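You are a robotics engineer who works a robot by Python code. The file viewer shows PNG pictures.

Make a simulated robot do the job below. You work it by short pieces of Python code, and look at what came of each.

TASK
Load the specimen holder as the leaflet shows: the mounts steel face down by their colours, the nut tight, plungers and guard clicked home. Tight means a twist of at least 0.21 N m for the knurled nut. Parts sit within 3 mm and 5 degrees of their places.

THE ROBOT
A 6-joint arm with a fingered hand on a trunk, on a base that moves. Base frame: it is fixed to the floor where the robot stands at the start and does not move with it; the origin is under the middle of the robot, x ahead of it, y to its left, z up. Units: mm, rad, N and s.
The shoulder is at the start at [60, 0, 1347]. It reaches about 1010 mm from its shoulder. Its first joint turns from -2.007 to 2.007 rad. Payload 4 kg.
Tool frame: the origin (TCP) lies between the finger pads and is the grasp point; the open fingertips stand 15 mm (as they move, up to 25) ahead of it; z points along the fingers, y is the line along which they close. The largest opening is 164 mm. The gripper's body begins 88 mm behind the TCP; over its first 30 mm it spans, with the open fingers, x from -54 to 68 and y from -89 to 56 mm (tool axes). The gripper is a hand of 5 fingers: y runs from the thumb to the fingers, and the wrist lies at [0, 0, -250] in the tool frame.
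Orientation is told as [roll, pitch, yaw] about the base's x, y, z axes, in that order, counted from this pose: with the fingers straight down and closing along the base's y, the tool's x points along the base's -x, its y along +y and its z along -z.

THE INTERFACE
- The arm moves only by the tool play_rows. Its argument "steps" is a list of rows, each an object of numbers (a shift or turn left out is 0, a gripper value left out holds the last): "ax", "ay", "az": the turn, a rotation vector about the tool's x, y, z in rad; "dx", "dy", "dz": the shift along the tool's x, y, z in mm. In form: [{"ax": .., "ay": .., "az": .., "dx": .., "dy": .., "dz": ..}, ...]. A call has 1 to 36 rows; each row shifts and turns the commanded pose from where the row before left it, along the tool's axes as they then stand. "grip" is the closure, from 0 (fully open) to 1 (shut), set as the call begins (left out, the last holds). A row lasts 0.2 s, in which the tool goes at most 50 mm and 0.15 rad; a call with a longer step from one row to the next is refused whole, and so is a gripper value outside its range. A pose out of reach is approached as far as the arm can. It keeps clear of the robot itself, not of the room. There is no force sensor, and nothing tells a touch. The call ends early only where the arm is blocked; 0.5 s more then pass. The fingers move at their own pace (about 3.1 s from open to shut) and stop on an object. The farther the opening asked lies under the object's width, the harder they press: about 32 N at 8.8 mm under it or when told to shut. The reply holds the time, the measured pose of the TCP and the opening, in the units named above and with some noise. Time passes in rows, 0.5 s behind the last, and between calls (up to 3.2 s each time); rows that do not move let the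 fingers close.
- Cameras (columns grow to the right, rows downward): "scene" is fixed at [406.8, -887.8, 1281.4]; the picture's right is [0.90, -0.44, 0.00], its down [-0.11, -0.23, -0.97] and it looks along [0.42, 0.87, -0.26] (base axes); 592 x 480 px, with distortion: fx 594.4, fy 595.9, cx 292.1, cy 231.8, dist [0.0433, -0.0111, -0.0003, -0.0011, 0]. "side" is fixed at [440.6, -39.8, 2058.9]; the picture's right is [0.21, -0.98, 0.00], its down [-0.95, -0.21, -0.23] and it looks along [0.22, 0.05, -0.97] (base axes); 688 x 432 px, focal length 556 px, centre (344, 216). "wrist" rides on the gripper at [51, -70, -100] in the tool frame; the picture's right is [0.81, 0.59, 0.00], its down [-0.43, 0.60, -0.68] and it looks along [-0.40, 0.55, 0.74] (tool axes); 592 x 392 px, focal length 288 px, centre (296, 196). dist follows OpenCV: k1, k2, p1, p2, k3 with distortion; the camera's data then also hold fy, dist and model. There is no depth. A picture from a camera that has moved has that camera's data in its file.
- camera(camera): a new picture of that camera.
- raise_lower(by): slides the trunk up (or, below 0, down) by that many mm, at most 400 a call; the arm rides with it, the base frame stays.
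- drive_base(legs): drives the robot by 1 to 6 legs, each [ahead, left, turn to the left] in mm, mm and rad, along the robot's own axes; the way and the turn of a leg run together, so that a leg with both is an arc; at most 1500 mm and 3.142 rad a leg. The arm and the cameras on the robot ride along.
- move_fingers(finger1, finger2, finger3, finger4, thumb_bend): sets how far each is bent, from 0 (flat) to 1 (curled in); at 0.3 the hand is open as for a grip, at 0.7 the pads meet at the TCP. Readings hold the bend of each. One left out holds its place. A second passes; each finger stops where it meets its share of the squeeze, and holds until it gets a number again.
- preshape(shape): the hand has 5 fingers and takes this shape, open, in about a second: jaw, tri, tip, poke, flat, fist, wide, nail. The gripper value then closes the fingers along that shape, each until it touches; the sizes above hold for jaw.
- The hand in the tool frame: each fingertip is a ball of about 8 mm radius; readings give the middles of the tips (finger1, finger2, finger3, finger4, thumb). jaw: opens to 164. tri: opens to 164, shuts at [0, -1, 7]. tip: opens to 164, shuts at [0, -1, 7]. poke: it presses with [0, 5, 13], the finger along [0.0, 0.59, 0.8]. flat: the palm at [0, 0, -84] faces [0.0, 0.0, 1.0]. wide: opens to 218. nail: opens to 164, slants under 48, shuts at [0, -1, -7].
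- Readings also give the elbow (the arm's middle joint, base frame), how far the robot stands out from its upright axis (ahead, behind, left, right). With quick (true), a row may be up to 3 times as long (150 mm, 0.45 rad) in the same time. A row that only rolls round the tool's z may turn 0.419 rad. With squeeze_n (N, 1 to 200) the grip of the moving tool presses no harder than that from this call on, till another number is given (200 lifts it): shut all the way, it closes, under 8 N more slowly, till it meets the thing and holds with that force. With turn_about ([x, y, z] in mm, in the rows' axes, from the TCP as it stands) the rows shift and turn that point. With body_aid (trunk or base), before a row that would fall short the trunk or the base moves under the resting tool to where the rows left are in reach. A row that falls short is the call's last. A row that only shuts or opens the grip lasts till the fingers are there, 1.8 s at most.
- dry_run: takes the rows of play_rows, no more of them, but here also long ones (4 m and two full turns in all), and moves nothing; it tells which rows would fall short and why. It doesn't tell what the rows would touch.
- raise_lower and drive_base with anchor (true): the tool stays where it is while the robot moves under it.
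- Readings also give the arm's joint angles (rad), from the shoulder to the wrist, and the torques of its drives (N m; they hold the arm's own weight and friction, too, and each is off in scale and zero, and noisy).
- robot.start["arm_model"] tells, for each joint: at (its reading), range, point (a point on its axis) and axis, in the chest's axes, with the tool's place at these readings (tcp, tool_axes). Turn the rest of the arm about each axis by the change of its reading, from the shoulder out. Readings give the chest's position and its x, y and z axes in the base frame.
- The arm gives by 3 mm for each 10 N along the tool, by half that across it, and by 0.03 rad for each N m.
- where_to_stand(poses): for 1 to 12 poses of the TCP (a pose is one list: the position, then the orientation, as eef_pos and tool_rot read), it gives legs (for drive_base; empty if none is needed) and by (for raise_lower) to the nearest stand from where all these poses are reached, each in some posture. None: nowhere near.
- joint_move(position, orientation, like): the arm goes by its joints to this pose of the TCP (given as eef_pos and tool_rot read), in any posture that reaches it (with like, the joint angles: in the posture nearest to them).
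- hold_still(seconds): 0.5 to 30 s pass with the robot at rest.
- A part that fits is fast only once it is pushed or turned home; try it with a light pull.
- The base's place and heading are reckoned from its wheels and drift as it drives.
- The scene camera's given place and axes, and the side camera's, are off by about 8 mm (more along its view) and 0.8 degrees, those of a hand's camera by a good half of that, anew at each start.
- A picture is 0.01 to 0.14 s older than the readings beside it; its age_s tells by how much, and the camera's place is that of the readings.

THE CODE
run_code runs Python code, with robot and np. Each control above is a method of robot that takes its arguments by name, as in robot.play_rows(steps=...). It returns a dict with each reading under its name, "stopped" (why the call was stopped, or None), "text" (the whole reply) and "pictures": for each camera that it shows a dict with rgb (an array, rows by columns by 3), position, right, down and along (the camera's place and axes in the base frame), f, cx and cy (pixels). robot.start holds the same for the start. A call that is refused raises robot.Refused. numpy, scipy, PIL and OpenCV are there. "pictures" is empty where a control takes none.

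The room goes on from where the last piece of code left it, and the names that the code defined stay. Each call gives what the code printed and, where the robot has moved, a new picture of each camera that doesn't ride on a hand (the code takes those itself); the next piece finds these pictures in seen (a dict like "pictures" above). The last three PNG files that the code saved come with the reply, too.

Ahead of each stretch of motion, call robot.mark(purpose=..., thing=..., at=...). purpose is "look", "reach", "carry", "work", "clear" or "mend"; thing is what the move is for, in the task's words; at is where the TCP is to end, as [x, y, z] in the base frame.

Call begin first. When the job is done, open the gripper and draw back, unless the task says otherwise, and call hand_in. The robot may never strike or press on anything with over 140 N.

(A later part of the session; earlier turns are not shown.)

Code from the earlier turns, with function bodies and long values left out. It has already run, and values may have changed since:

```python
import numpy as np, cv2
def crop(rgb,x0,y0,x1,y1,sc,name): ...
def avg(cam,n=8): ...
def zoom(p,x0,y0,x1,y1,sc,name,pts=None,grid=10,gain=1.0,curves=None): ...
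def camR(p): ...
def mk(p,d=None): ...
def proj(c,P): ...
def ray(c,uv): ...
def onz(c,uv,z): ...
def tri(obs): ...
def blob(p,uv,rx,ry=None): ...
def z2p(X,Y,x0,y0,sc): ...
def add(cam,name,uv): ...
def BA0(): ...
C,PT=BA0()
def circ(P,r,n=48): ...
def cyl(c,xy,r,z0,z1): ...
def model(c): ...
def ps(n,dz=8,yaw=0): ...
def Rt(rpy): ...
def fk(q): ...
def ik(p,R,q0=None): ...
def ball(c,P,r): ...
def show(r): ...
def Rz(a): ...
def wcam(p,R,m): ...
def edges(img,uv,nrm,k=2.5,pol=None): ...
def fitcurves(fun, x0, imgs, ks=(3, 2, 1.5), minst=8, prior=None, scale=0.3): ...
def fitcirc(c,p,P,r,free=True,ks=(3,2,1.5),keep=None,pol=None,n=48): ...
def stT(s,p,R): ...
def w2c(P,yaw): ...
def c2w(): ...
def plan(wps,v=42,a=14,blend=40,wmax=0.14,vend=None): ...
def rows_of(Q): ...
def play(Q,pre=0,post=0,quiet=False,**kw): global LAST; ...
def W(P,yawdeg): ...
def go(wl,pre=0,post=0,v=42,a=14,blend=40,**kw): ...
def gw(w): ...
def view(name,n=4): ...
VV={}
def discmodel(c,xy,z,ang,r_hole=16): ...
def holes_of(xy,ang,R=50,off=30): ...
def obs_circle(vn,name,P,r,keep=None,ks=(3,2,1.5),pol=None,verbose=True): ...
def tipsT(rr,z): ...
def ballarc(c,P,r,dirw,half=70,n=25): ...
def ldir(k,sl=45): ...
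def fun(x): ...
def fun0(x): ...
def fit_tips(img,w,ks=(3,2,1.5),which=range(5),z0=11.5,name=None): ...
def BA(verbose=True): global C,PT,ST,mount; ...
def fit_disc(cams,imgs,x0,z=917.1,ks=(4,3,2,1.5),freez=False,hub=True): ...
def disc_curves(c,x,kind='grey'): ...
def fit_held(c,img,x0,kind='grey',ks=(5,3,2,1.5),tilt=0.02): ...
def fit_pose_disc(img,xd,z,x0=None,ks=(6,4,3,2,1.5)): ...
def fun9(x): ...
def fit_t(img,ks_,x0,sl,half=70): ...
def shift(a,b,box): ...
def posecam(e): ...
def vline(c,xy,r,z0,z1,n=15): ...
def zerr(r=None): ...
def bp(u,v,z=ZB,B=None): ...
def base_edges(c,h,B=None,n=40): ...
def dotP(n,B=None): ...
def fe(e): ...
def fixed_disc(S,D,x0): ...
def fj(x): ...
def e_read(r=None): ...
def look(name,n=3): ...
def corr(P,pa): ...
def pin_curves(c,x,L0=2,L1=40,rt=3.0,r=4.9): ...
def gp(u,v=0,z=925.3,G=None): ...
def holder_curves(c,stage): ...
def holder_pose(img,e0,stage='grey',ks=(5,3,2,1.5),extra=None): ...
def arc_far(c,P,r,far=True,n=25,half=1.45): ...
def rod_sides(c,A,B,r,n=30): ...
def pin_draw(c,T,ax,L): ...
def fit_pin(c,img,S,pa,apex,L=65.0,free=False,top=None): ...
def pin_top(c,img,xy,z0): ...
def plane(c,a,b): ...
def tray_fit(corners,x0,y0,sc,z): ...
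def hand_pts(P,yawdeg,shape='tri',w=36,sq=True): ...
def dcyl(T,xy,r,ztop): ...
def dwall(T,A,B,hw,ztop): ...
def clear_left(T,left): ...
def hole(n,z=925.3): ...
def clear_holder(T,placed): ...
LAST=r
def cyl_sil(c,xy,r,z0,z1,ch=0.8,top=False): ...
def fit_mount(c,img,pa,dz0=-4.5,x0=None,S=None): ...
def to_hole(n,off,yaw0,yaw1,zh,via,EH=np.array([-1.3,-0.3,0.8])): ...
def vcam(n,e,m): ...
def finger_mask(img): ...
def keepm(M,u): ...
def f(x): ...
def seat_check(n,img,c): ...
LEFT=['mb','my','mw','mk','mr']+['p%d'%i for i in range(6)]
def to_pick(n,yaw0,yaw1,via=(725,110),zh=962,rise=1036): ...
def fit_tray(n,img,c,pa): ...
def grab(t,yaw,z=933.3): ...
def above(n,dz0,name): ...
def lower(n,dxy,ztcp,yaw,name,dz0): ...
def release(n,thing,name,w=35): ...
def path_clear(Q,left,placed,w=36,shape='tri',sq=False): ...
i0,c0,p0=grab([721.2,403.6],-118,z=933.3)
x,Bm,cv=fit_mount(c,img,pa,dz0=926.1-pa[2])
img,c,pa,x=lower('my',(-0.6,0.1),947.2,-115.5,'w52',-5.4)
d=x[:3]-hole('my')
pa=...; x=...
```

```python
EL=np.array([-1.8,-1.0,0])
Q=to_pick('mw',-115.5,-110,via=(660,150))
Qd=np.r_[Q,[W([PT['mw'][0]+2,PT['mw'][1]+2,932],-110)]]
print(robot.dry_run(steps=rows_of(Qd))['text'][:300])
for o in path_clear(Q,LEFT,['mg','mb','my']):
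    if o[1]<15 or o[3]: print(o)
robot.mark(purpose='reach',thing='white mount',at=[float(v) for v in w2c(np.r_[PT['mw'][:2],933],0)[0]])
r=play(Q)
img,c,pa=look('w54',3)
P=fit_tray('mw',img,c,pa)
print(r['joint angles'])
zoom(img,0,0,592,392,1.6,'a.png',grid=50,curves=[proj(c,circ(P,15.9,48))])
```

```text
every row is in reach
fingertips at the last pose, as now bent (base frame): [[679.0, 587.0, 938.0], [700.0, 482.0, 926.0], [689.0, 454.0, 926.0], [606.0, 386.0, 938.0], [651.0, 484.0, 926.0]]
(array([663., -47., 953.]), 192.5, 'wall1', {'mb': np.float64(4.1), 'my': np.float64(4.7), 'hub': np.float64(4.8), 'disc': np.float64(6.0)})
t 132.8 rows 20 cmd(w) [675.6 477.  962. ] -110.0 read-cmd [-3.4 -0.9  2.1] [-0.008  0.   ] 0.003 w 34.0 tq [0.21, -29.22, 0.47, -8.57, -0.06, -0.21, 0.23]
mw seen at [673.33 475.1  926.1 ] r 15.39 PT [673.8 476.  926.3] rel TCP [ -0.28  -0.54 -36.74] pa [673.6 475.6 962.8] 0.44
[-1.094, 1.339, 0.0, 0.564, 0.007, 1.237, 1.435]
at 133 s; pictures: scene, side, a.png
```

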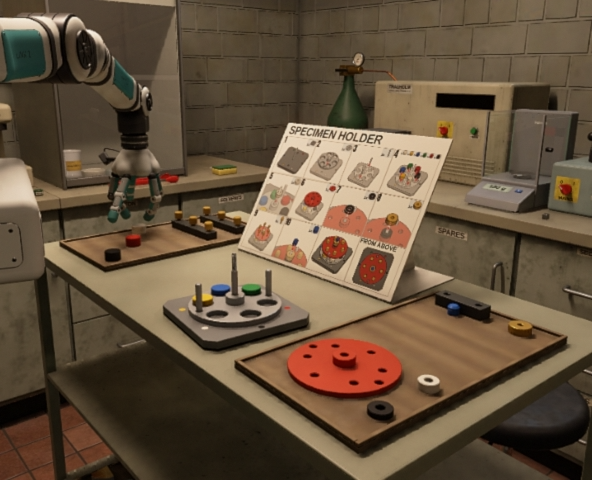

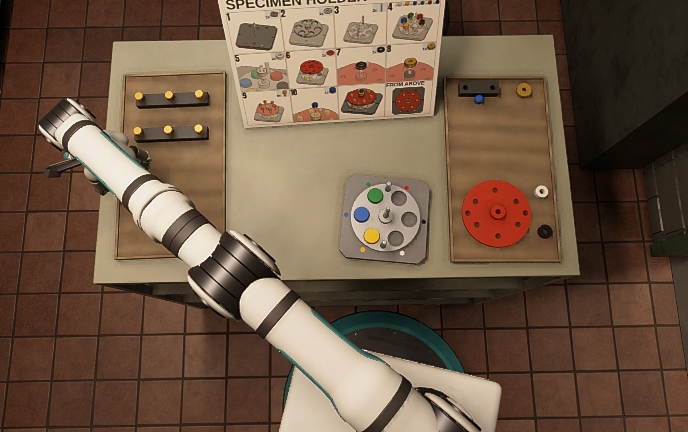

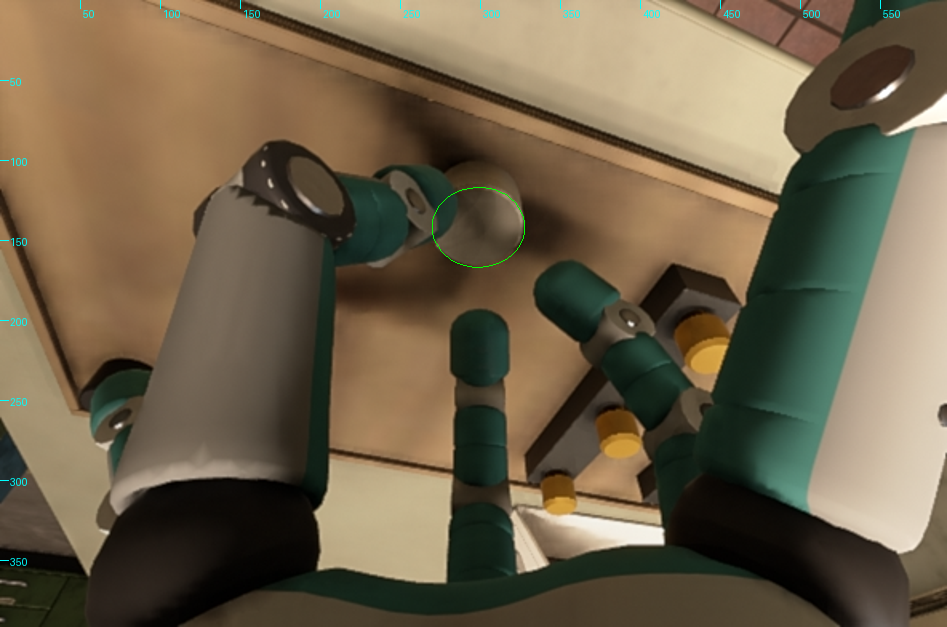

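```python
i0,c0,p0=grab([675.5,477.0],-110,z=933.0)
img,c,pa=look('w55',3)
x,Bm,cv=fit_mount(c,img,pa,dz0=926.1-pa[2]); print(pa)
print(LAST['fingertips'])
zoom(img,200,80,400,240,5,'a.png',gain=1.6,curves=[q[1] for q in cv])
for yw in (-57,-55.5,-52.8):
    print(yw,clear_holder(hand_pts(np.r_[hole('mw')[:2],947.5],yw,'tri',35,False),['mg','mb','my']),clear_holder(hand_pts(np.r_[hole('mw')[:2],947.5],yw,'tri',27,True),['mg','mb','my']))
```

```text
t 134.1 rows 5 cmd(w) [675.5 477.  933. ] -110.0 read-cmd [-3.   0.1  1.2] [-0.008 -0.002] 0.003 w 38.1 tq [0.57, -29.99, 0.49, -8.9, -0.02, -0.18, 0.16]
t 135.4 rows 2 cmd(w) [675.5 477.  933. ] -110.0 read-cmd [-3.3  1.2 -0.1] [-0.008 -0.002] 0.003 w 24.3 tq [0.36, -29.02, 0.47, -8.85, -0.04, -0.03, 0.16]
mount top rel [-0.69 -1.13 -6.79] tilt [-0.016 -0.053] bottom rel [  0.32  -1.44 -25.86] 0.17
[673.61724951 477.73814163 931.64363697]
[[106.4, -34.6, -4.7], [13.2, 16.9, 7.3], [-12.9, 18.2, 7.1], [-107.0, -33.7, -5.7], [0.4, -21.6, 6.4]]
-57 {'my': np.float64(2.5), 'hub': np.float64(2.4), 'disc': np.float64(0.4)} {'my': np.float64(4.2), 'hub': np.float64(3.5), 'disc': np.float64(0.4)}
-55.5 {'my': np.float64(1.8), 'hub': np.float64(3.3), 'disc': np.float64(0.4)} {'my': np.float64(3.6), 'hub': np.float64(4.3), 'disc': np.float64(0.4)}
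-52.8 {'my': np.float64(0.7), 'hub': np.float64(4.8), 'disc': np.float64(0.4)} {'my': np.float64(2.6), 'hub': np.float64(5.7), 'disc': np.float64(0.4)}
at 135 s; pictures: scene, side, a.png
```

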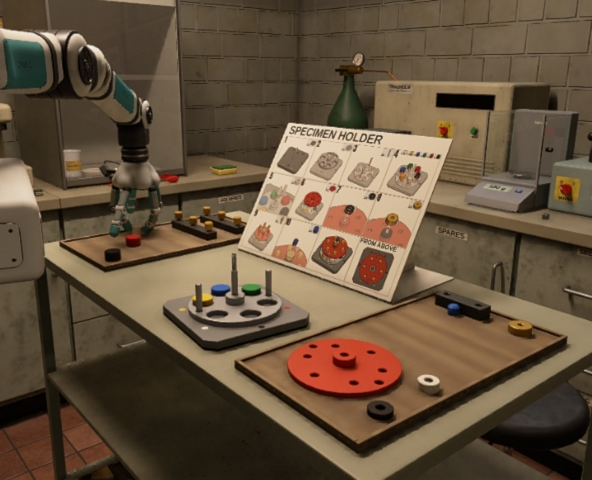

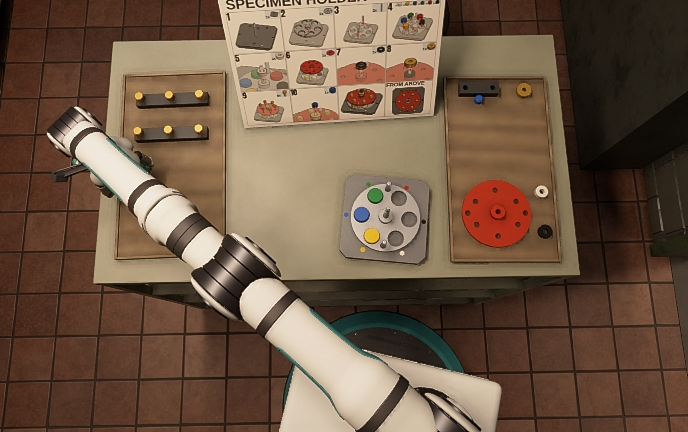

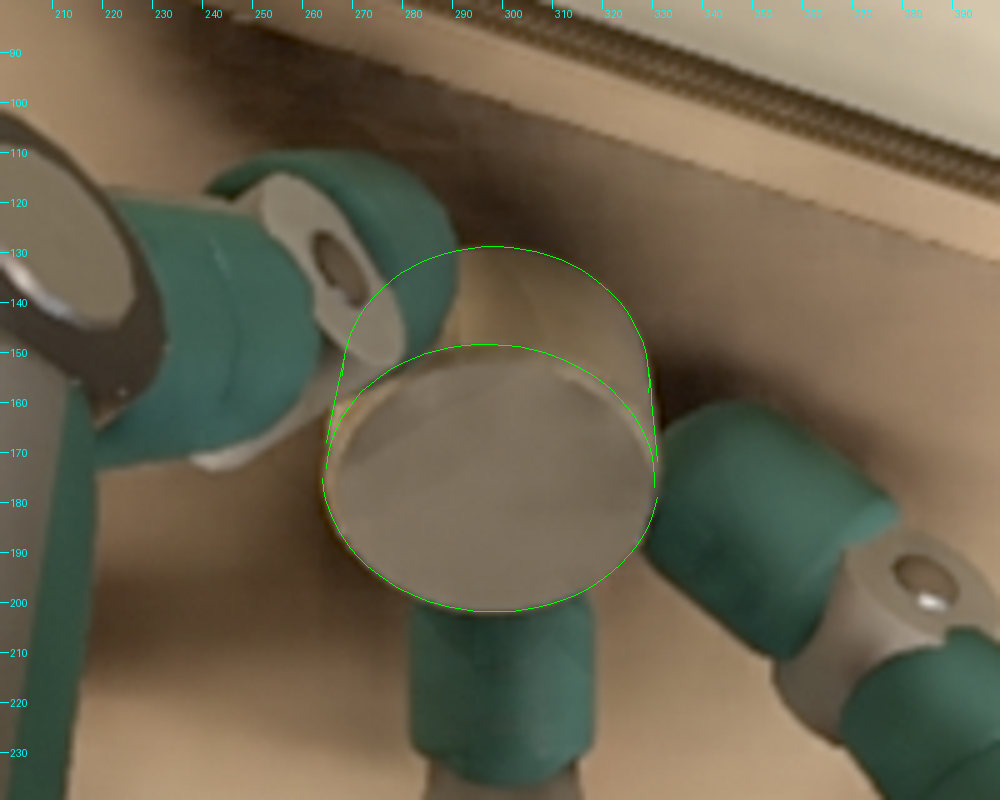

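```python
robot.mark(purpose='carry',thing='white mount',at=[float(v) for v in w2c(np.r_[hole('mw')[:2],948],0)[0]])
r=to_hole('mw',np.array([-0.3,0.0]),-110,-55.5,954,(660,110),EH=np.array([-0.3,-0.9,0.6]))
img,c,pa,x,Bm,Bm2=above('mw',-6,'w56')
```

```text
t 140.6 rows 20 cmd(w) [669.2 -95.7 953.4] -55.5 read-cmd [-2.3 -1.2  0.7] [-0.002  0.   ] -0.002 w 25.0 tq [0.63, -13.28, 0.54, -4.08, -0.02, -0.01, 0.14]
pose e [-1.43 -1.52 -0.59] [-0.0044 -0.0016 -0.0058] read [-0.9 -1.7 -0.6] 0.31
mount top rel [ 0.47 -1.1  -6.3 ] tilt [ 0.035 -0.05 ] bottom rel [  1.41  -0.44 -25.36] 0.23
pa [667.82 -97.21 952.81] bottom-hole [ 0.46 -0.81  2.15]
mount top rel [-0.04 -1.14 -5.59] tilt [ 0.032 -0.04 ] bottom rel [  0.71  -0.52 -24.66] 0.25
with scene: bottom-hole [-0.24 -0.9   2.85]
at 141 s; pictures: scene, side, a.png, b.png
```

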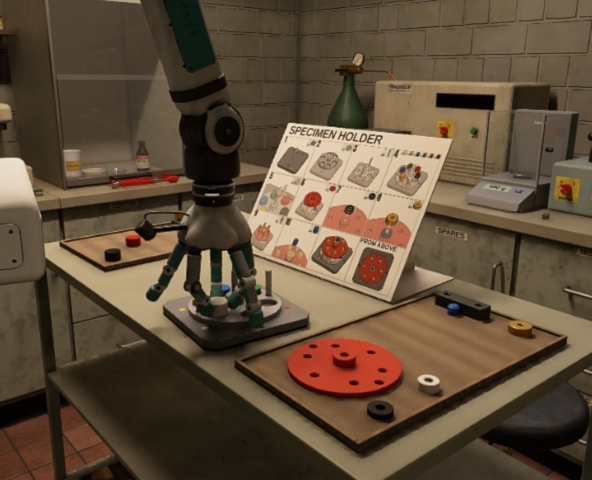

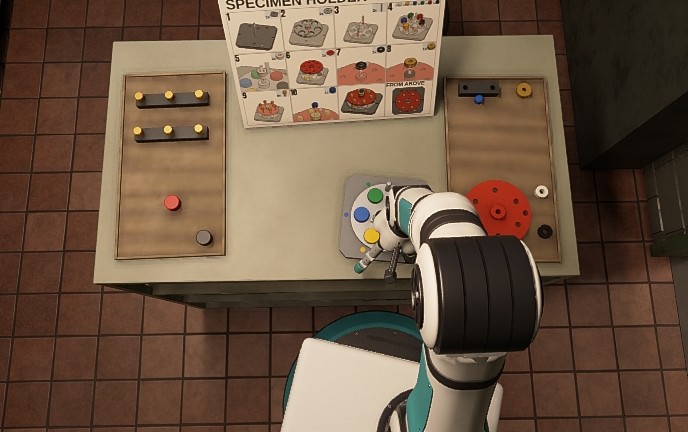

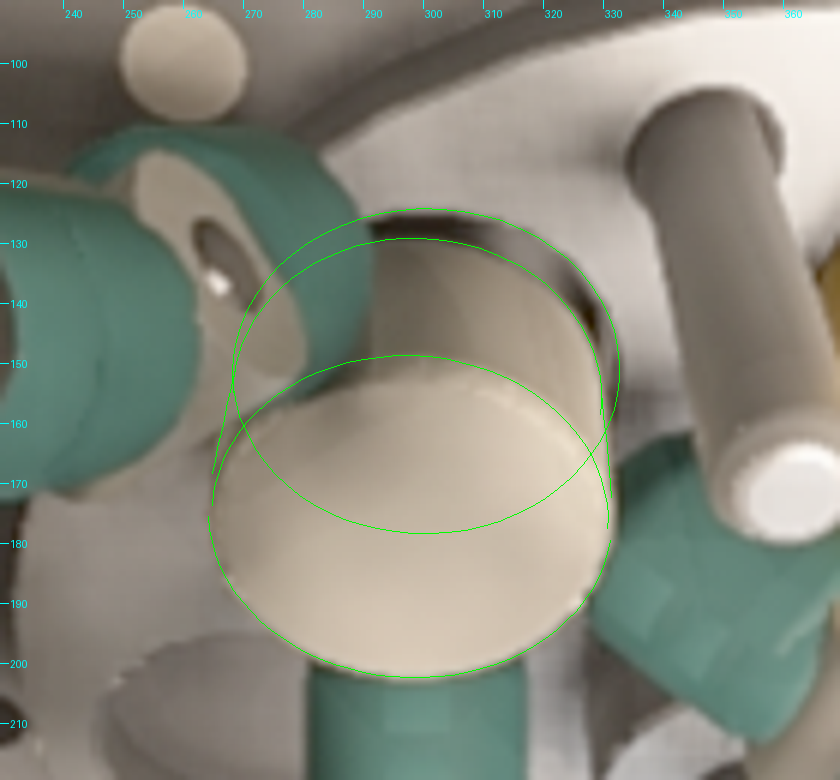

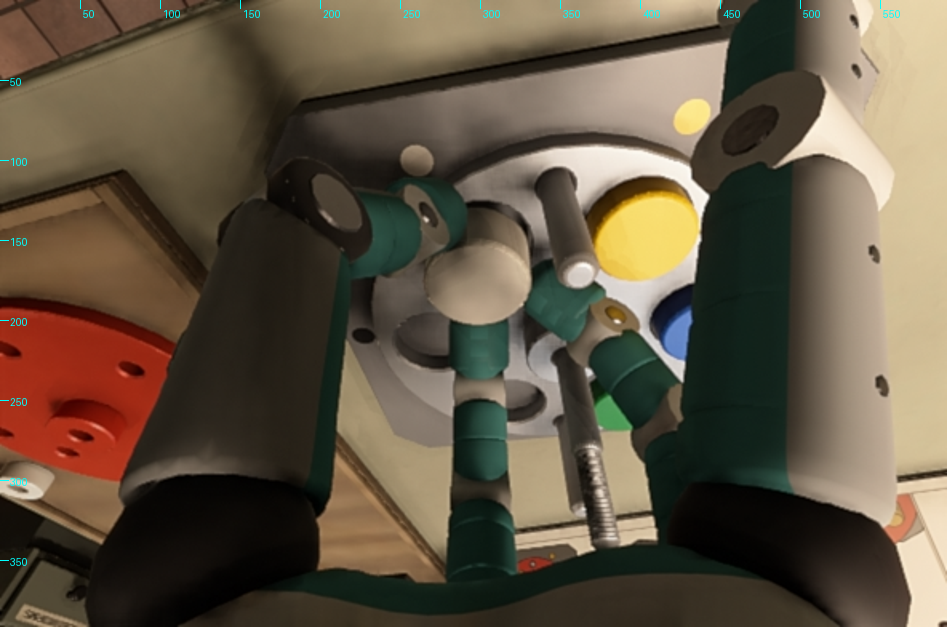

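```python
def lower(n,dxy,ztcp,yaw,name,dz0,first=1.2):
    pc,yc=c2w()
    r=go([[pc[0]+dxy[0],pc[1]+dxy[1],pc[2]-first,yaw],[pc[0]+dxy[0],pc[1]+dxy[1],ztcp,yaw]],v=3.0,a=2,blend=0.5,post=0)
    img,c,pa=look(name,3)
    e,c,pa=holder_pose(img,e_read())
    x,Bm,cv=fit_mount(c,img,pa,dz0=dz0)
    print('pa',pa.round(2),'top-hole',(x[:3]-hole(n)).round(2))
    zoom(img,230,90,370,220,6,'a.png',gain=1.8,curves=[proj(c,circ(hole(n),17,64))])
    return img,c,pa,x
img,c,pa,x=lower('mw',(0.0,1.1),947.8,-55.5,'w57',-6)
d=x[:3]-hole('mw')
if d[2]<18 and np.hypot(d[0],d[1])<2:
    x,pa=release('mw','white mount','w58')
LEFT.remove('mw')
for yw in (-50,-40,-30,-20,-10,0,10): print(yw,clear_left(hand_pts([*PT['mk'][:2],933],yw,'tri',38),[k for k in LEFT if k!='mk']))
```

```text
t 141.8 rows 4 cmd(w) [669.2 -94.6 947.8] -55.5 read-cmd [-1.9 -0.5  1. ] [-0.002  0.   ] -0.002 w 25.3 tq [0.04, -13.85, 0.47, -4.42, 0.04, -0.69, 0.17]
pose e [-0.26 -0.79 -0.39] [-0.0038  0.0006 -0.0045] read [-0.5 -1.  -0.3] 0.36
mount top rel [-0.56 -1.64 -5.21] tilt [ 0.048 -0.031] bottom rel [ 2.000e-02 -7.100e-01 -2.428e+01] 0.28
pa [668.99 -95.37 947.41] top-hole [-0.35 -0.18 16.89]
t 143.3 rows 1 cmd(w) [669.2 -94.6 947.8] -55.5 read-cmd [-1.4 -0.2  0.5] [-0.002  0.   ] -0.002 w 34.4 tq [0.19, -13.64, 0.48, -3.47, -0.11, -0.07, 0.19]
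pose e [ 0.3  -0.46 -0.81] [-0.0051  0.0004 -0.0049] read [-0.  -0.7 -0.8] 0.33
mw seated top z,r [934.95  15.9 ] 0.32
-50 (np.float64(1.425583722843582), 'wall2')
-40 (np.float64(2.9394067170994997), 'wall2')
-30 (np.float64(5.289360975381385), 'wall2')
-20 (np.float64(6.913994385341475), 'wall1')
-10 (np.float64(4.971672908404168), 'wall1')
0 (np.float64(3.663084939255974), 'wall1')
10 (np.float64(2.1999999999999993), 'wall1')
at 143 s; pictures: scene, side, a.png, r.png
```

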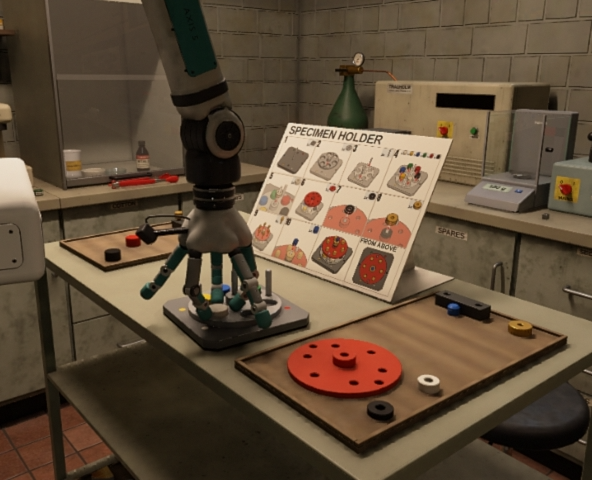

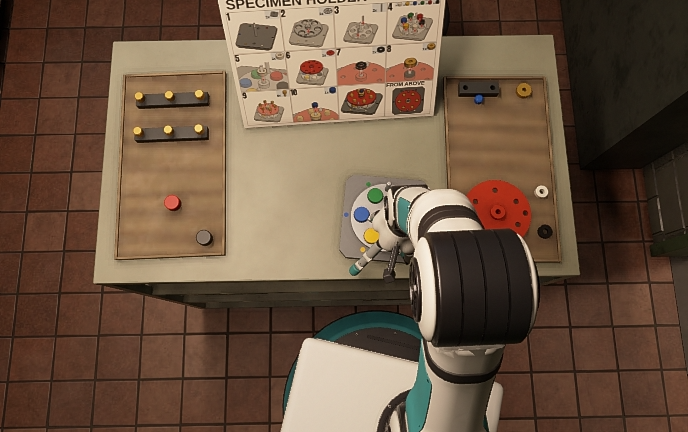

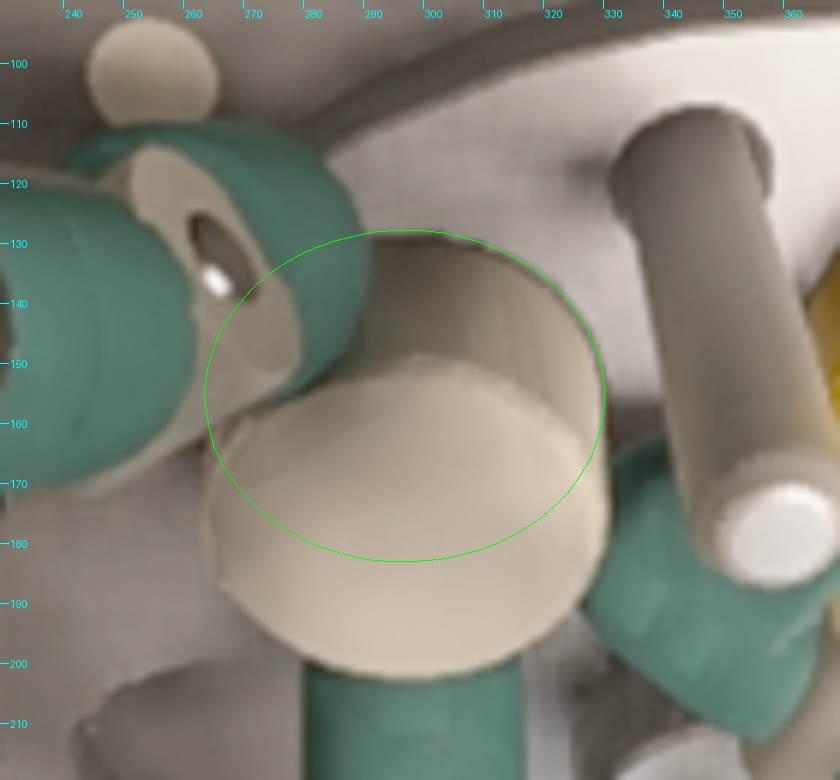

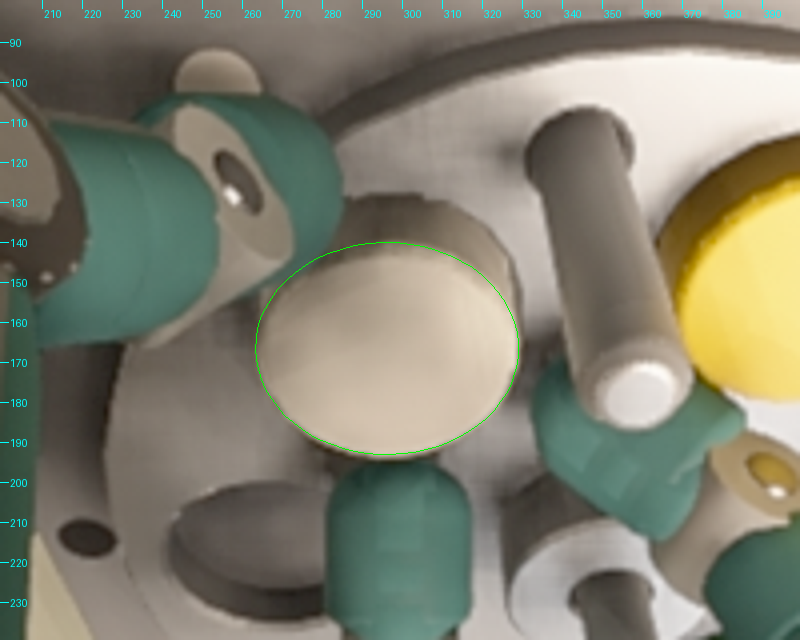

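```python
EL=np.array([-1.6,-1.2,0])
Q=to_pick('mk',-55.5,-20,via=(640,50))
for o in path_clear(Q,LEFT,['mg','mb','my','mw']):
    if o[1]<15 or o[3]: print(o)
robot.mark(purpose='reach',thing='black mount',at=[float(v) for v in w2c(np.r_[PT['mk'][:2],933],0)[0]])
r=play(Q)
img,c,pa=look('w59',3)
P=fit_tray('mk',img,c,pa)
zoom(img,0,0,592,392,1.6,'a.png',grid=50,curves=[proj(c,circ(P,15.9,48))],gain=1.4)
```

```text
(array([669., -95., 954.]), 259.1, 'wall1', {'my': np.float64(3.5), 'mw': np.float64(3.8), 'hub': np.float64(4.6), 'disc': np.float64(6.6)})
t 147.2 rows 17 cmd(w) [585.1 293.9 962. ] -20.0 read-cmd [-2.8 -1.5  1.2] [-0.002 -0.003] 0.003 w 34.4 tq [-0.29, -21.37, 0.53, -6.02, -0.08, -0.15, 0.23]
mk seen at [583.49 291.65 926.1 ] r 14.82 PT [583.5 292.7 926.3] rel TCP [ -0.28  -0.17 -35.78] pa [583.8 291.8 961.9] 0.18
at 147 s; pictures: scene, side, a.png
```

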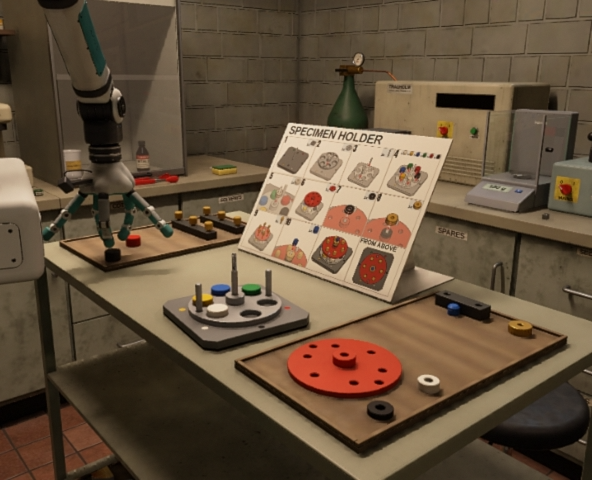

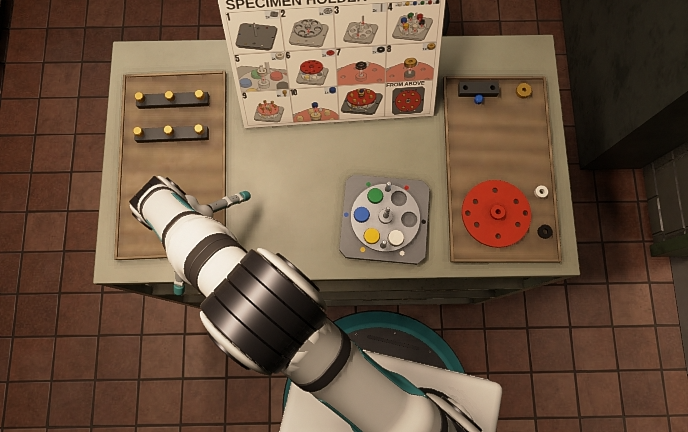

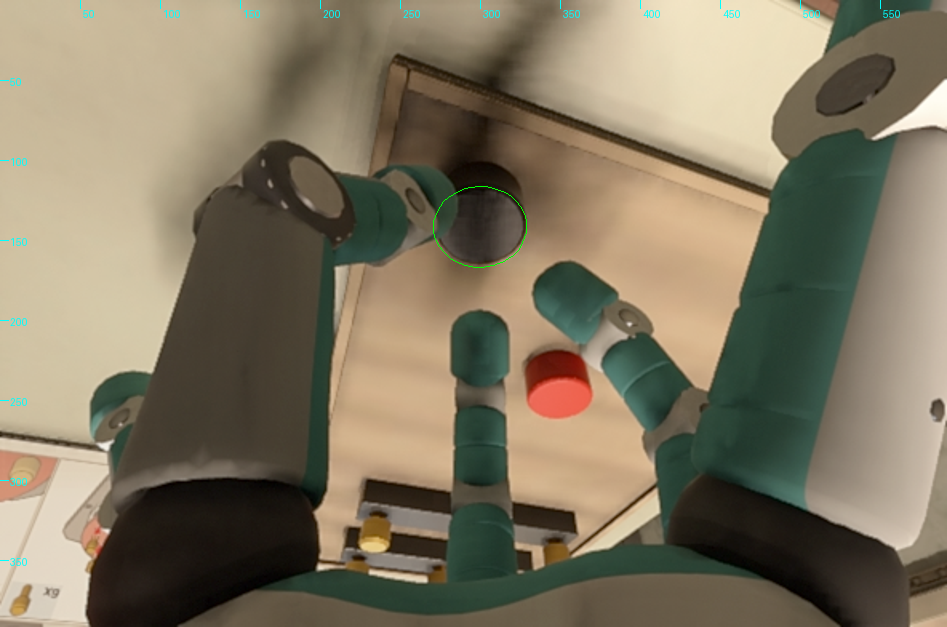

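```python
zoom(img,250,85,350,185,8,'b.png',gain=1.8)
i0,c0,p0=grab([585.1,294.0],-20,z=932.6)
img,c,pa=look('w60',3)
x,Bm,cv=fit_mount(c,img,pa,dz0=926.1-pa[2]); print(pa)
print(LAST['fingertips'])
zoom(img,200,80,400,240,5,'a.png',gain=1.8)
for yw in (3,4.5,7.2):
    print(yw,clear_holder(hand_pts(np.r_[hole('mk')[:2],947.5],yw,'tri',35,False),['mg','mb','my','mw']),clear_holder(hand_pts(np.r_[hole('mk')[:2],947.5],yw,'tri',27,True),['mg','mb','my','mw']))
```

```text
t 148.6 rows 5 cmd(w) [585.1 294.  932.6] -20.0 read-cmd [-3.1 -0.6  1.3] [-0.002 -0.003] 0.003 w 38.7 tq [0.18, -21.34, 0.49, -6.12, -0.15, -0.19, 0.2]
t 150.1 rows 2 cmd(w) [585.1 294.  932.6] -20.0 read-cmd [-3.2 -0.6  1.3] [-0.002 -0.003] 0.003 w 27.5 tq [0.35, -21.81, 0.56, -5.95, -0.08, -0.05, 0.2]
mount top rel [ 0.51  0.89 -7.53] tilt [ 0.067 -0.061] bottom rel [  1.67   2.17 -26.55] 0.24
[583.27886439 292.90858626 932.58189082]
[[98.7, -31.5, 0.8], [14.2, 18.4, 7.0], [-13.0, 18.7, 6.0], [-101.3, -33.4, -0.6], [-0.2, -20.7, 7.0]]
3 {'mw': np.float64(2.5), 'hub': np.float64(2.6), 'disc': np.float64(0.4)} {'mw': np.float64(4.2), 'hub': np.float64(3.6), 'disc': np.float64(0.4)}
4.5 {'mw': np.float64(1.8), 'hub': np.float64(3.4), 'disc': np.float64(0.4)} {'mw': np.float64(3.6), 'hub': np.float64(4.4), 'disc': np.float64(0.4)}
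7.2 {'mw': np.float64(0.7), 'hub': np.float64(5.0), 'disc': np.float64(0.4)} {'mw': np.float64(2.6), 'hub': np.float64(5.8), 'disc': np.float64(0.4)}
at 150 s; pictures: scene, side, b.png, a.png
```

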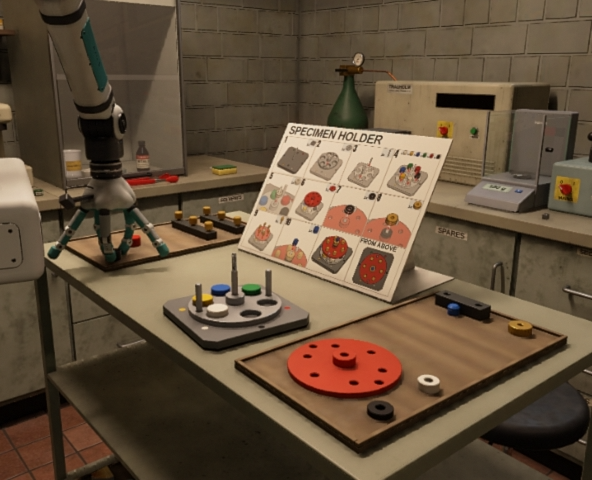

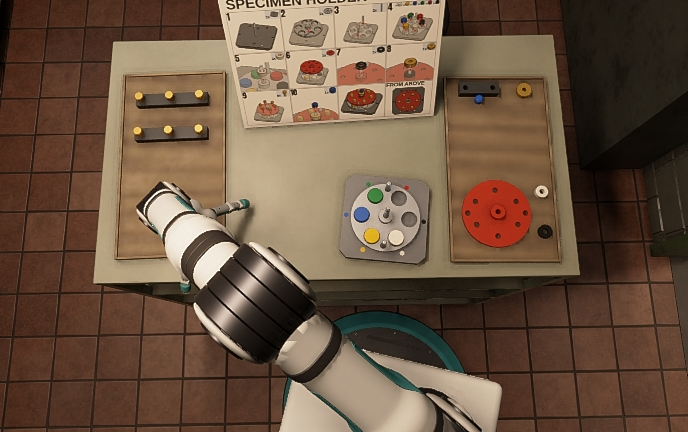

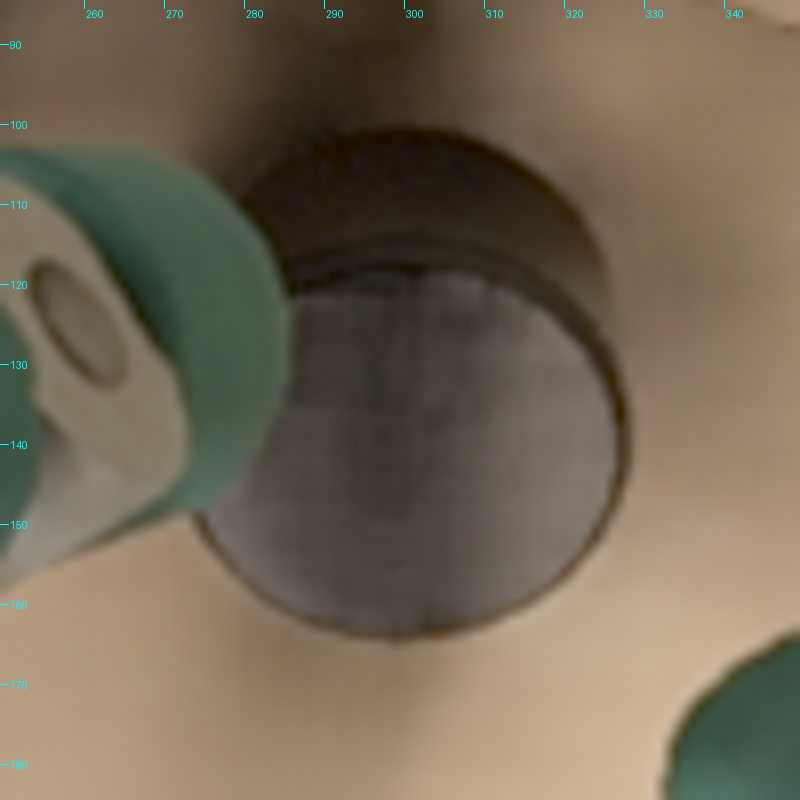

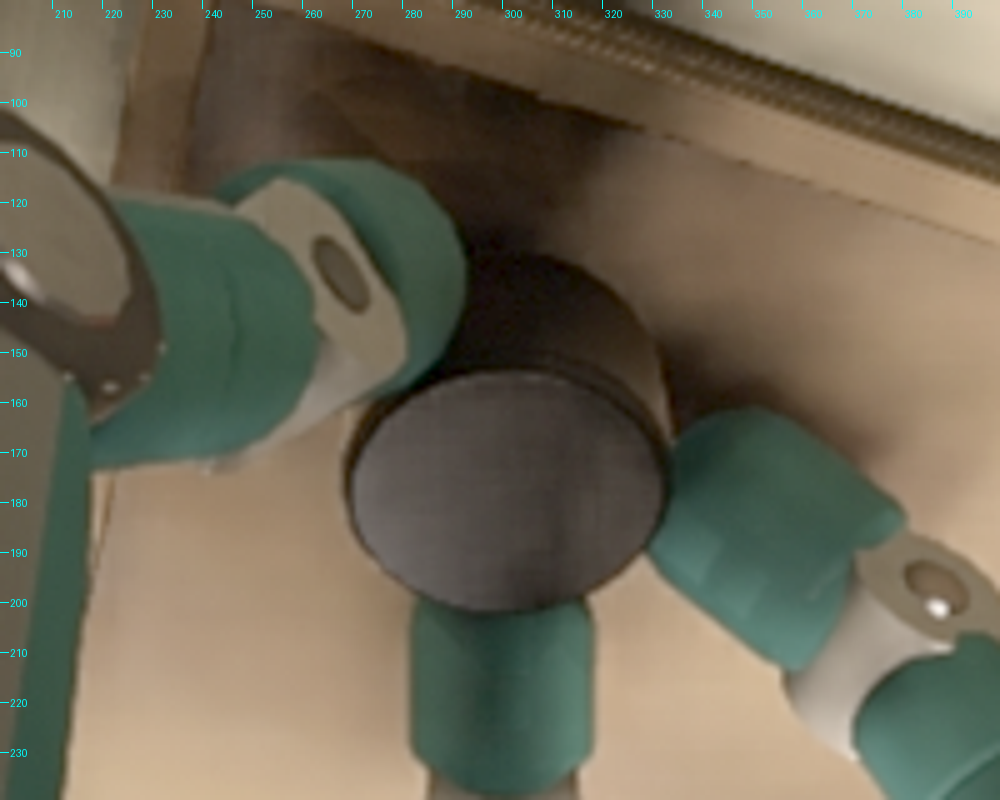

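```python
print(list(VV.keys()))
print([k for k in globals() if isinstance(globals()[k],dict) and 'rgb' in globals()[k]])
p=robot.start['pictures']
print(p.keys())
zoom(p['side'],105,140,235,260,7,'a.png',grid=0)
zoom(p['scene'],80,205,190,275,8,'b.png',grid=0,gain=1.5)
S=avg('scene',24); D=avg('side',24)
zoom(D,380,0,450,50,14,'c.png',grid=0)
```

```text
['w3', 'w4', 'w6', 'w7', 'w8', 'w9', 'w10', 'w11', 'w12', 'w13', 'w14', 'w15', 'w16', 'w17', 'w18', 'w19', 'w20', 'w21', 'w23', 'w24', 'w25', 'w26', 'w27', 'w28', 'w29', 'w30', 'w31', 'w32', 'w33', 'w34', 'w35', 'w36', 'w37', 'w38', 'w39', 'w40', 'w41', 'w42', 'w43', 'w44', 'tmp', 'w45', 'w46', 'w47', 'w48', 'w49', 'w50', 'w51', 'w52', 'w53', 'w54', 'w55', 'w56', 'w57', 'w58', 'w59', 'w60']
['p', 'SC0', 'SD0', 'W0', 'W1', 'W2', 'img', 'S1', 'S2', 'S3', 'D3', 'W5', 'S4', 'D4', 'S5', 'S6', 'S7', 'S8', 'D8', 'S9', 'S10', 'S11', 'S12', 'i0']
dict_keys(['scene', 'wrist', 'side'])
at 150 s; pictures: a.png, b.png, c.png
```

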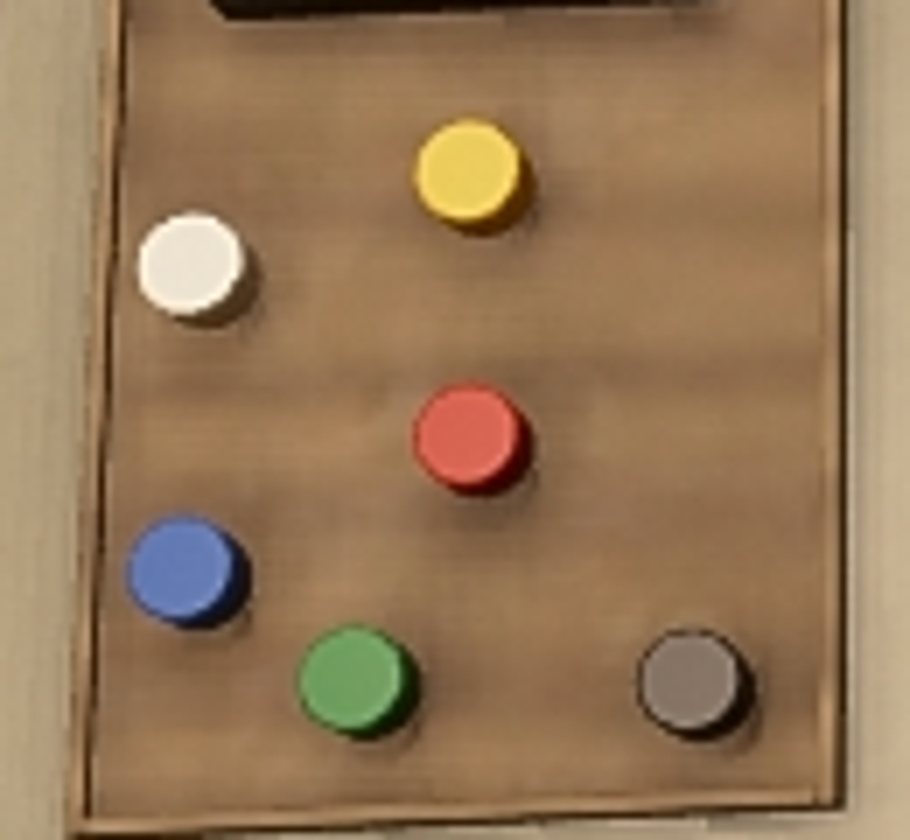

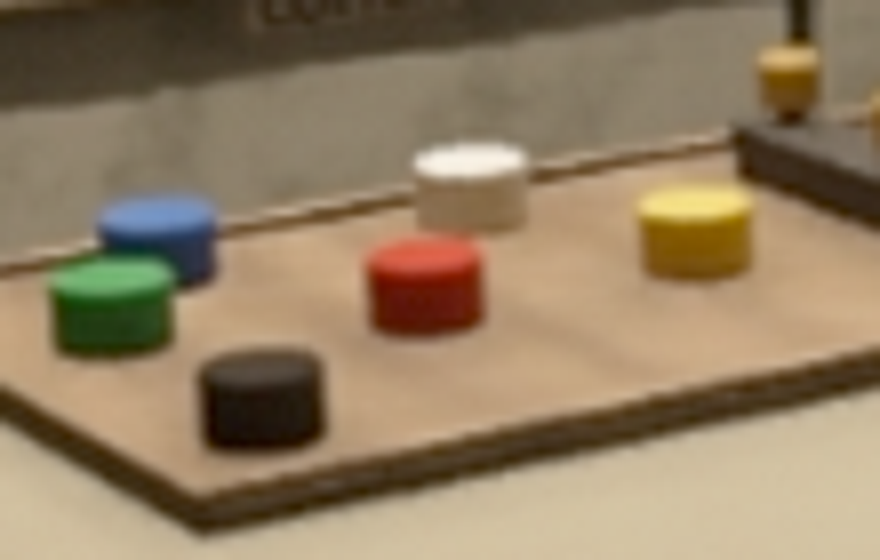

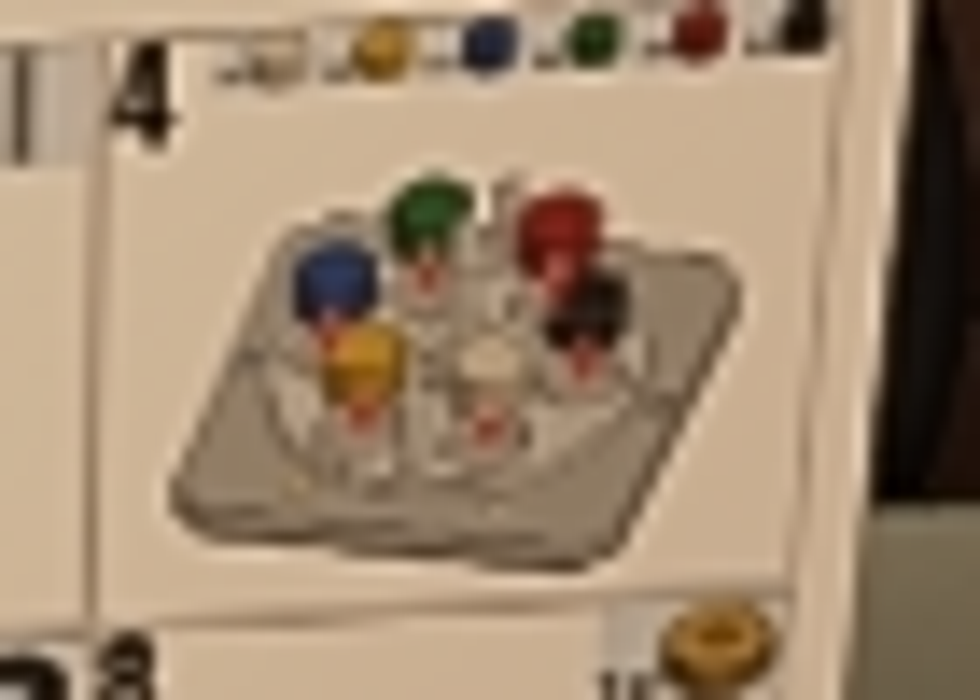

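```python
robot.mark(purpose='carry',thing='black mount',at=[float(v) for v in w2c(np.r_[hole('mk')[:2],948],0)[0]])
def to_hole2(n,off,yaw0,yaw1,zh,EH=np.array([-0.6,-1.0,0.2])):
    pc,yc=c2w(); o=(Rz(np.radians(yaw1-yaw0))@np.r_[off[:2],0])[:2]; t=hole(n)[:2]-o-EH[:2]
    via=pc[:2]+(t-pc[:2])*(1-215/np.linalg.norm(t-pc[:2])); ym=yaw0+(yaw1-yaw0)*0.6
    wl=[[pc[0],pc[1],pc[2]+30,yaw0],[via[0],via[1],1046,ym],[t[0],t[1],1046,yaw1],[t[0],t[1],zh-EH[2],yaw1]]
    Q=plan([W(w[:3],w[3]) for w in wl],v=46,a=9,blend=[15,50,10],wmax=0.148); d=robot.dry_run(steps=rows_of(Q))['text']; assert d.startswith('every'),d
    return Q
Q=to_hole2('mk',np.array([0.3,0.6]),-20,4.5,955)
for o in path_clear(Q,['mr'],['mg','mb','my','mw'],27,'tri',True):
    if o[1]<15 or o[3]: print(o)
print(Q[:,:3].round(0))
r=play(Q)
img,c,pa,x,Bm,Bm2=above('mk',-6.5,'w61')
```

```text
(array([585., 294., 938.]), 14.5, 'wall1', {})
(array([ 715., -116.,  955.]), 337.0, 'wall1', {'hub': np.float64(6.7), 'disc': np.float64(7.7)})
[[ 588.  292.  938.]
 [ 588.  292.  953.]
 [ 592.  278.  968.]
 [ 601.  250.  979.]
 [ 612.  215.  994.]
 [ 624.  177. 1009.]
 [ 636.  139. 1024.]
 [ 648.  101. 1038.]
 [ 661.   61. 1045.]
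 [ 674.   20. 1046.]
 [ 687.  -21. 1046.]
 [ 700.  -61. 1046.]
 [ 712. -102. 1046.]
 [ 717. -118. 1021.]
 [ 717. -118.  992.]
 [ 717. -118.  971.]
 [ 717. -118.  959.]
 [ 717. -118.  955.]]
t 154.1 rows 18 cmd(w) [ 715.4 -115.9  954.8] 4.5 read-cmd [-1.3  0.2  0.1] [-0.005  0.001] -0.003 w 27.6 tq [0.62, -15.45, 0.38, -4.38, -0.18, -0.18, 0.18]
pose e [-0.71 -0.52 -1.31] [-0.0028  0.0002 -0.0064] read [ 0.1 -0.3 -1.2] 0.32
mount top rel [ 0.78  0.85 -7.61] tilt [0.095 0.009] bottom rel [  0.6    2.66 -26.63] 0.36
pa [ 714.73 -116.4   953.49] bottom-hole [0.47 2.47 1.57]
mount top rel [ 1.4   0.25 -6.18] tilt [0.05  0.109] bottom rel [ -0.68   1.19 -25.14] 0.4
with scene: bottom-hole [-0.82  1.    3.05]
at 154 s; pictures: scene, side, a.png, b.png
```

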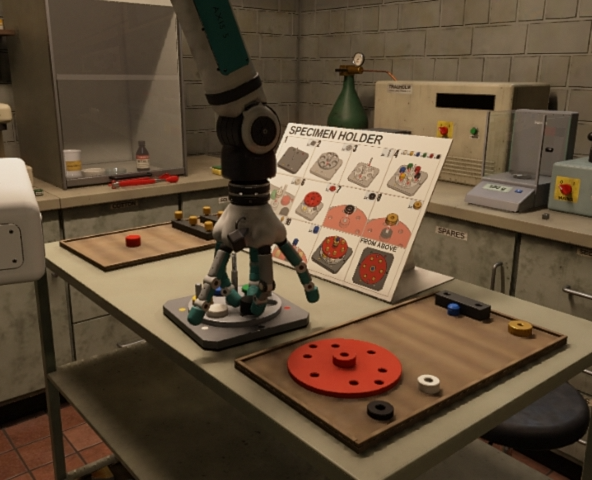

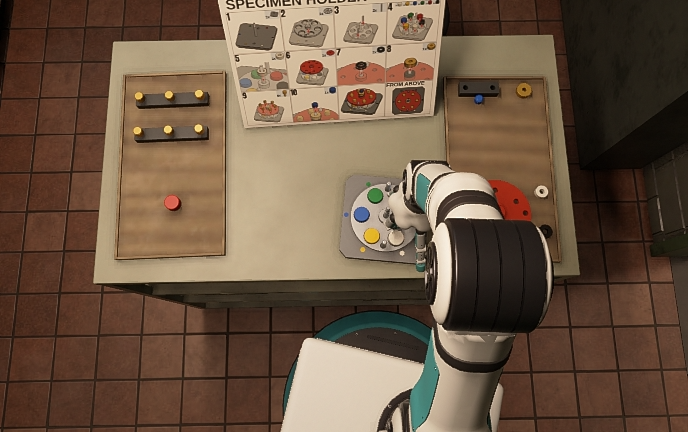

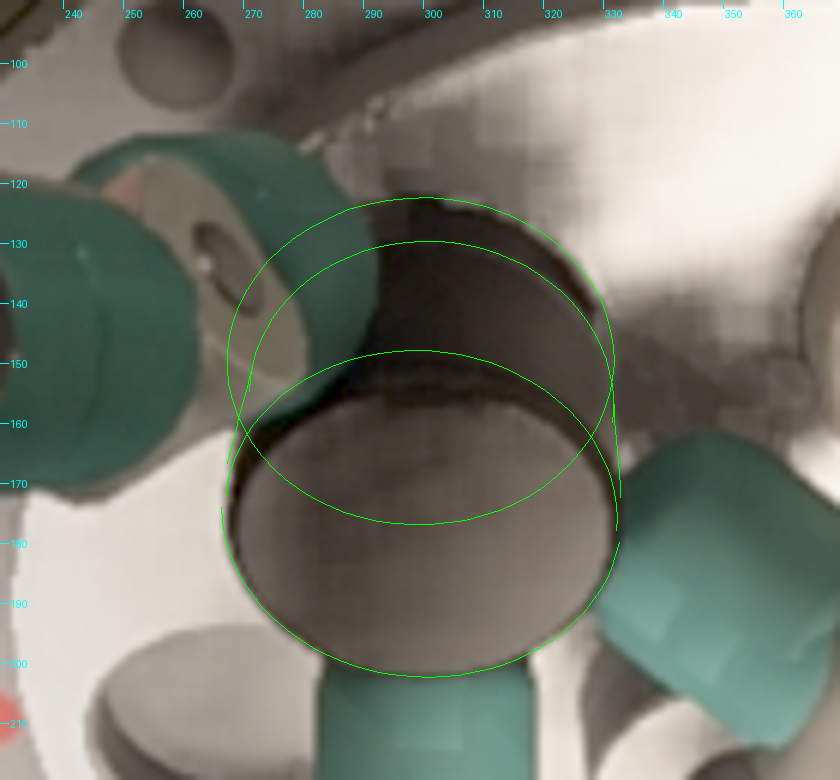

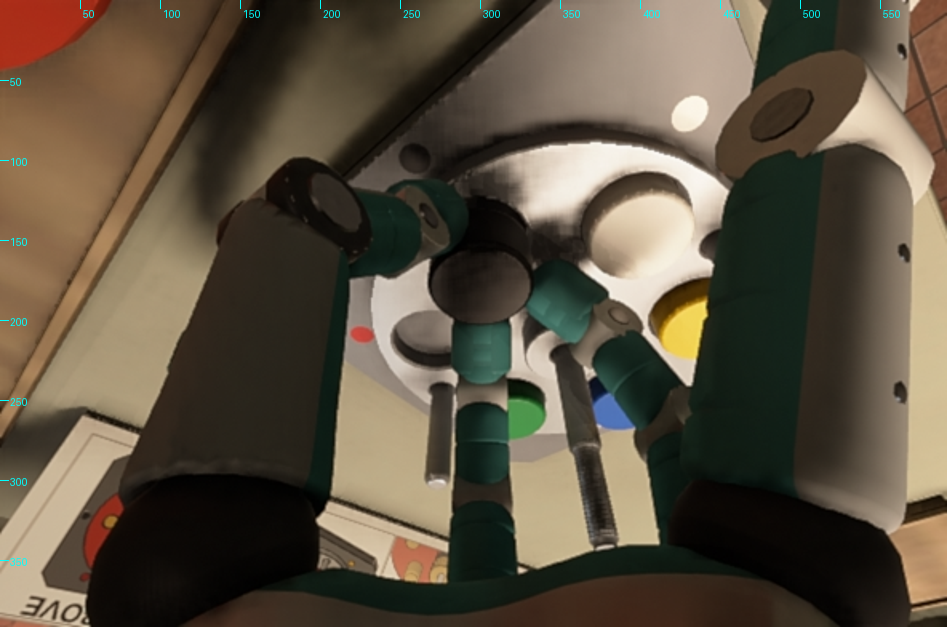

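```python
for dz in (-5.5,-6.5,-7.5):
    P,rr,inf,u=fitcirc(c,img,np.r_[pa[:2]+[0.5,0.5],pa[2]+dz],14.9,ks=(4,3,2,1.5),pol=None)
    print(dz,(P-pa).round(2),(P-hole('mk')).round(2),round(rr,2),inf['med'])
V=VV['w60']; print(V.keys())
zoom(img,250,110,350,215,8,'a.png',gain=2.6,curves=[proj(c,circ(P,rr,48))])
```

```text
-5.5 [ 0.58  0.93 -5.5 ] [ 0.44  0.74 22.69] 14.58 0.31
-6.5 [ 1.    1.63 -6.5 ] [ 0.86  1.43 21.69] 14.71 0.3
-7.5 [ 1.41  2.33 -7.5 ] [ 1.27  2.13 20.69] 14.85 0.31
dict_keys(['p', 'R', 'st', 'img', 'r', 'e', 'w'])
at 154 s; pictures: a.png
```

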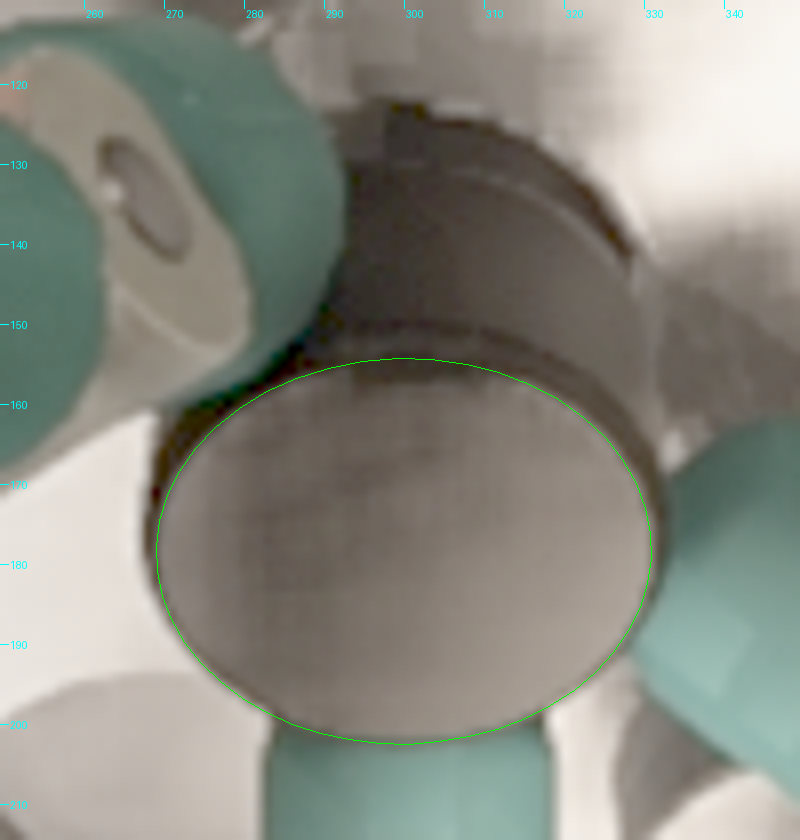

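```python
img,c,pa,x=lower('mk',(-0.6,-1.2),948.4,4.5,'w62',-6.5)
P,rr,inf,u=fitcirc(c,img,np.r_[pa[:2]+[0.5,0.5],pa[2]-6.3],14.9,ks=(4,3,2,1.5),pol=None); print((P-pa).round(2),(P-hole('mk')).round(2),round(rr,2),inf['med'])
zoom(img,250,110,350,215,8,'a.png',gain=2.6)
```

```text
t 155.4 rows 4 cmd(w) [ 714.8 -117.1  948.4] 4.5 read-cmd [-0.7  0.1  1.2] [-0.005  0.001] -0.003 w 27.6 tq [0.44, -14.81, 0.41, -4.38, -0.15, 0.0, 0.19]
pose e [-0.89  0.32 -0.15] [-0.0038  0.0013 -0.0052] read [ 0.7 -0.4 -0.1] 0.37
mount top rel [ 1.93  1.89 -7.85] tilt [0.017 0.091] bottom rel [  0.19   2.21 -26.87] 0.35
pa [ 713.95 -116.76  948.25] top-hole [ 1.02  1.34 15.1 ]
[ 0.96  1.58 -6.3 ] [ 0.04  1.03 16.65] 14.74 0.24
at 155 s; pictures: scene, side, a.png
```

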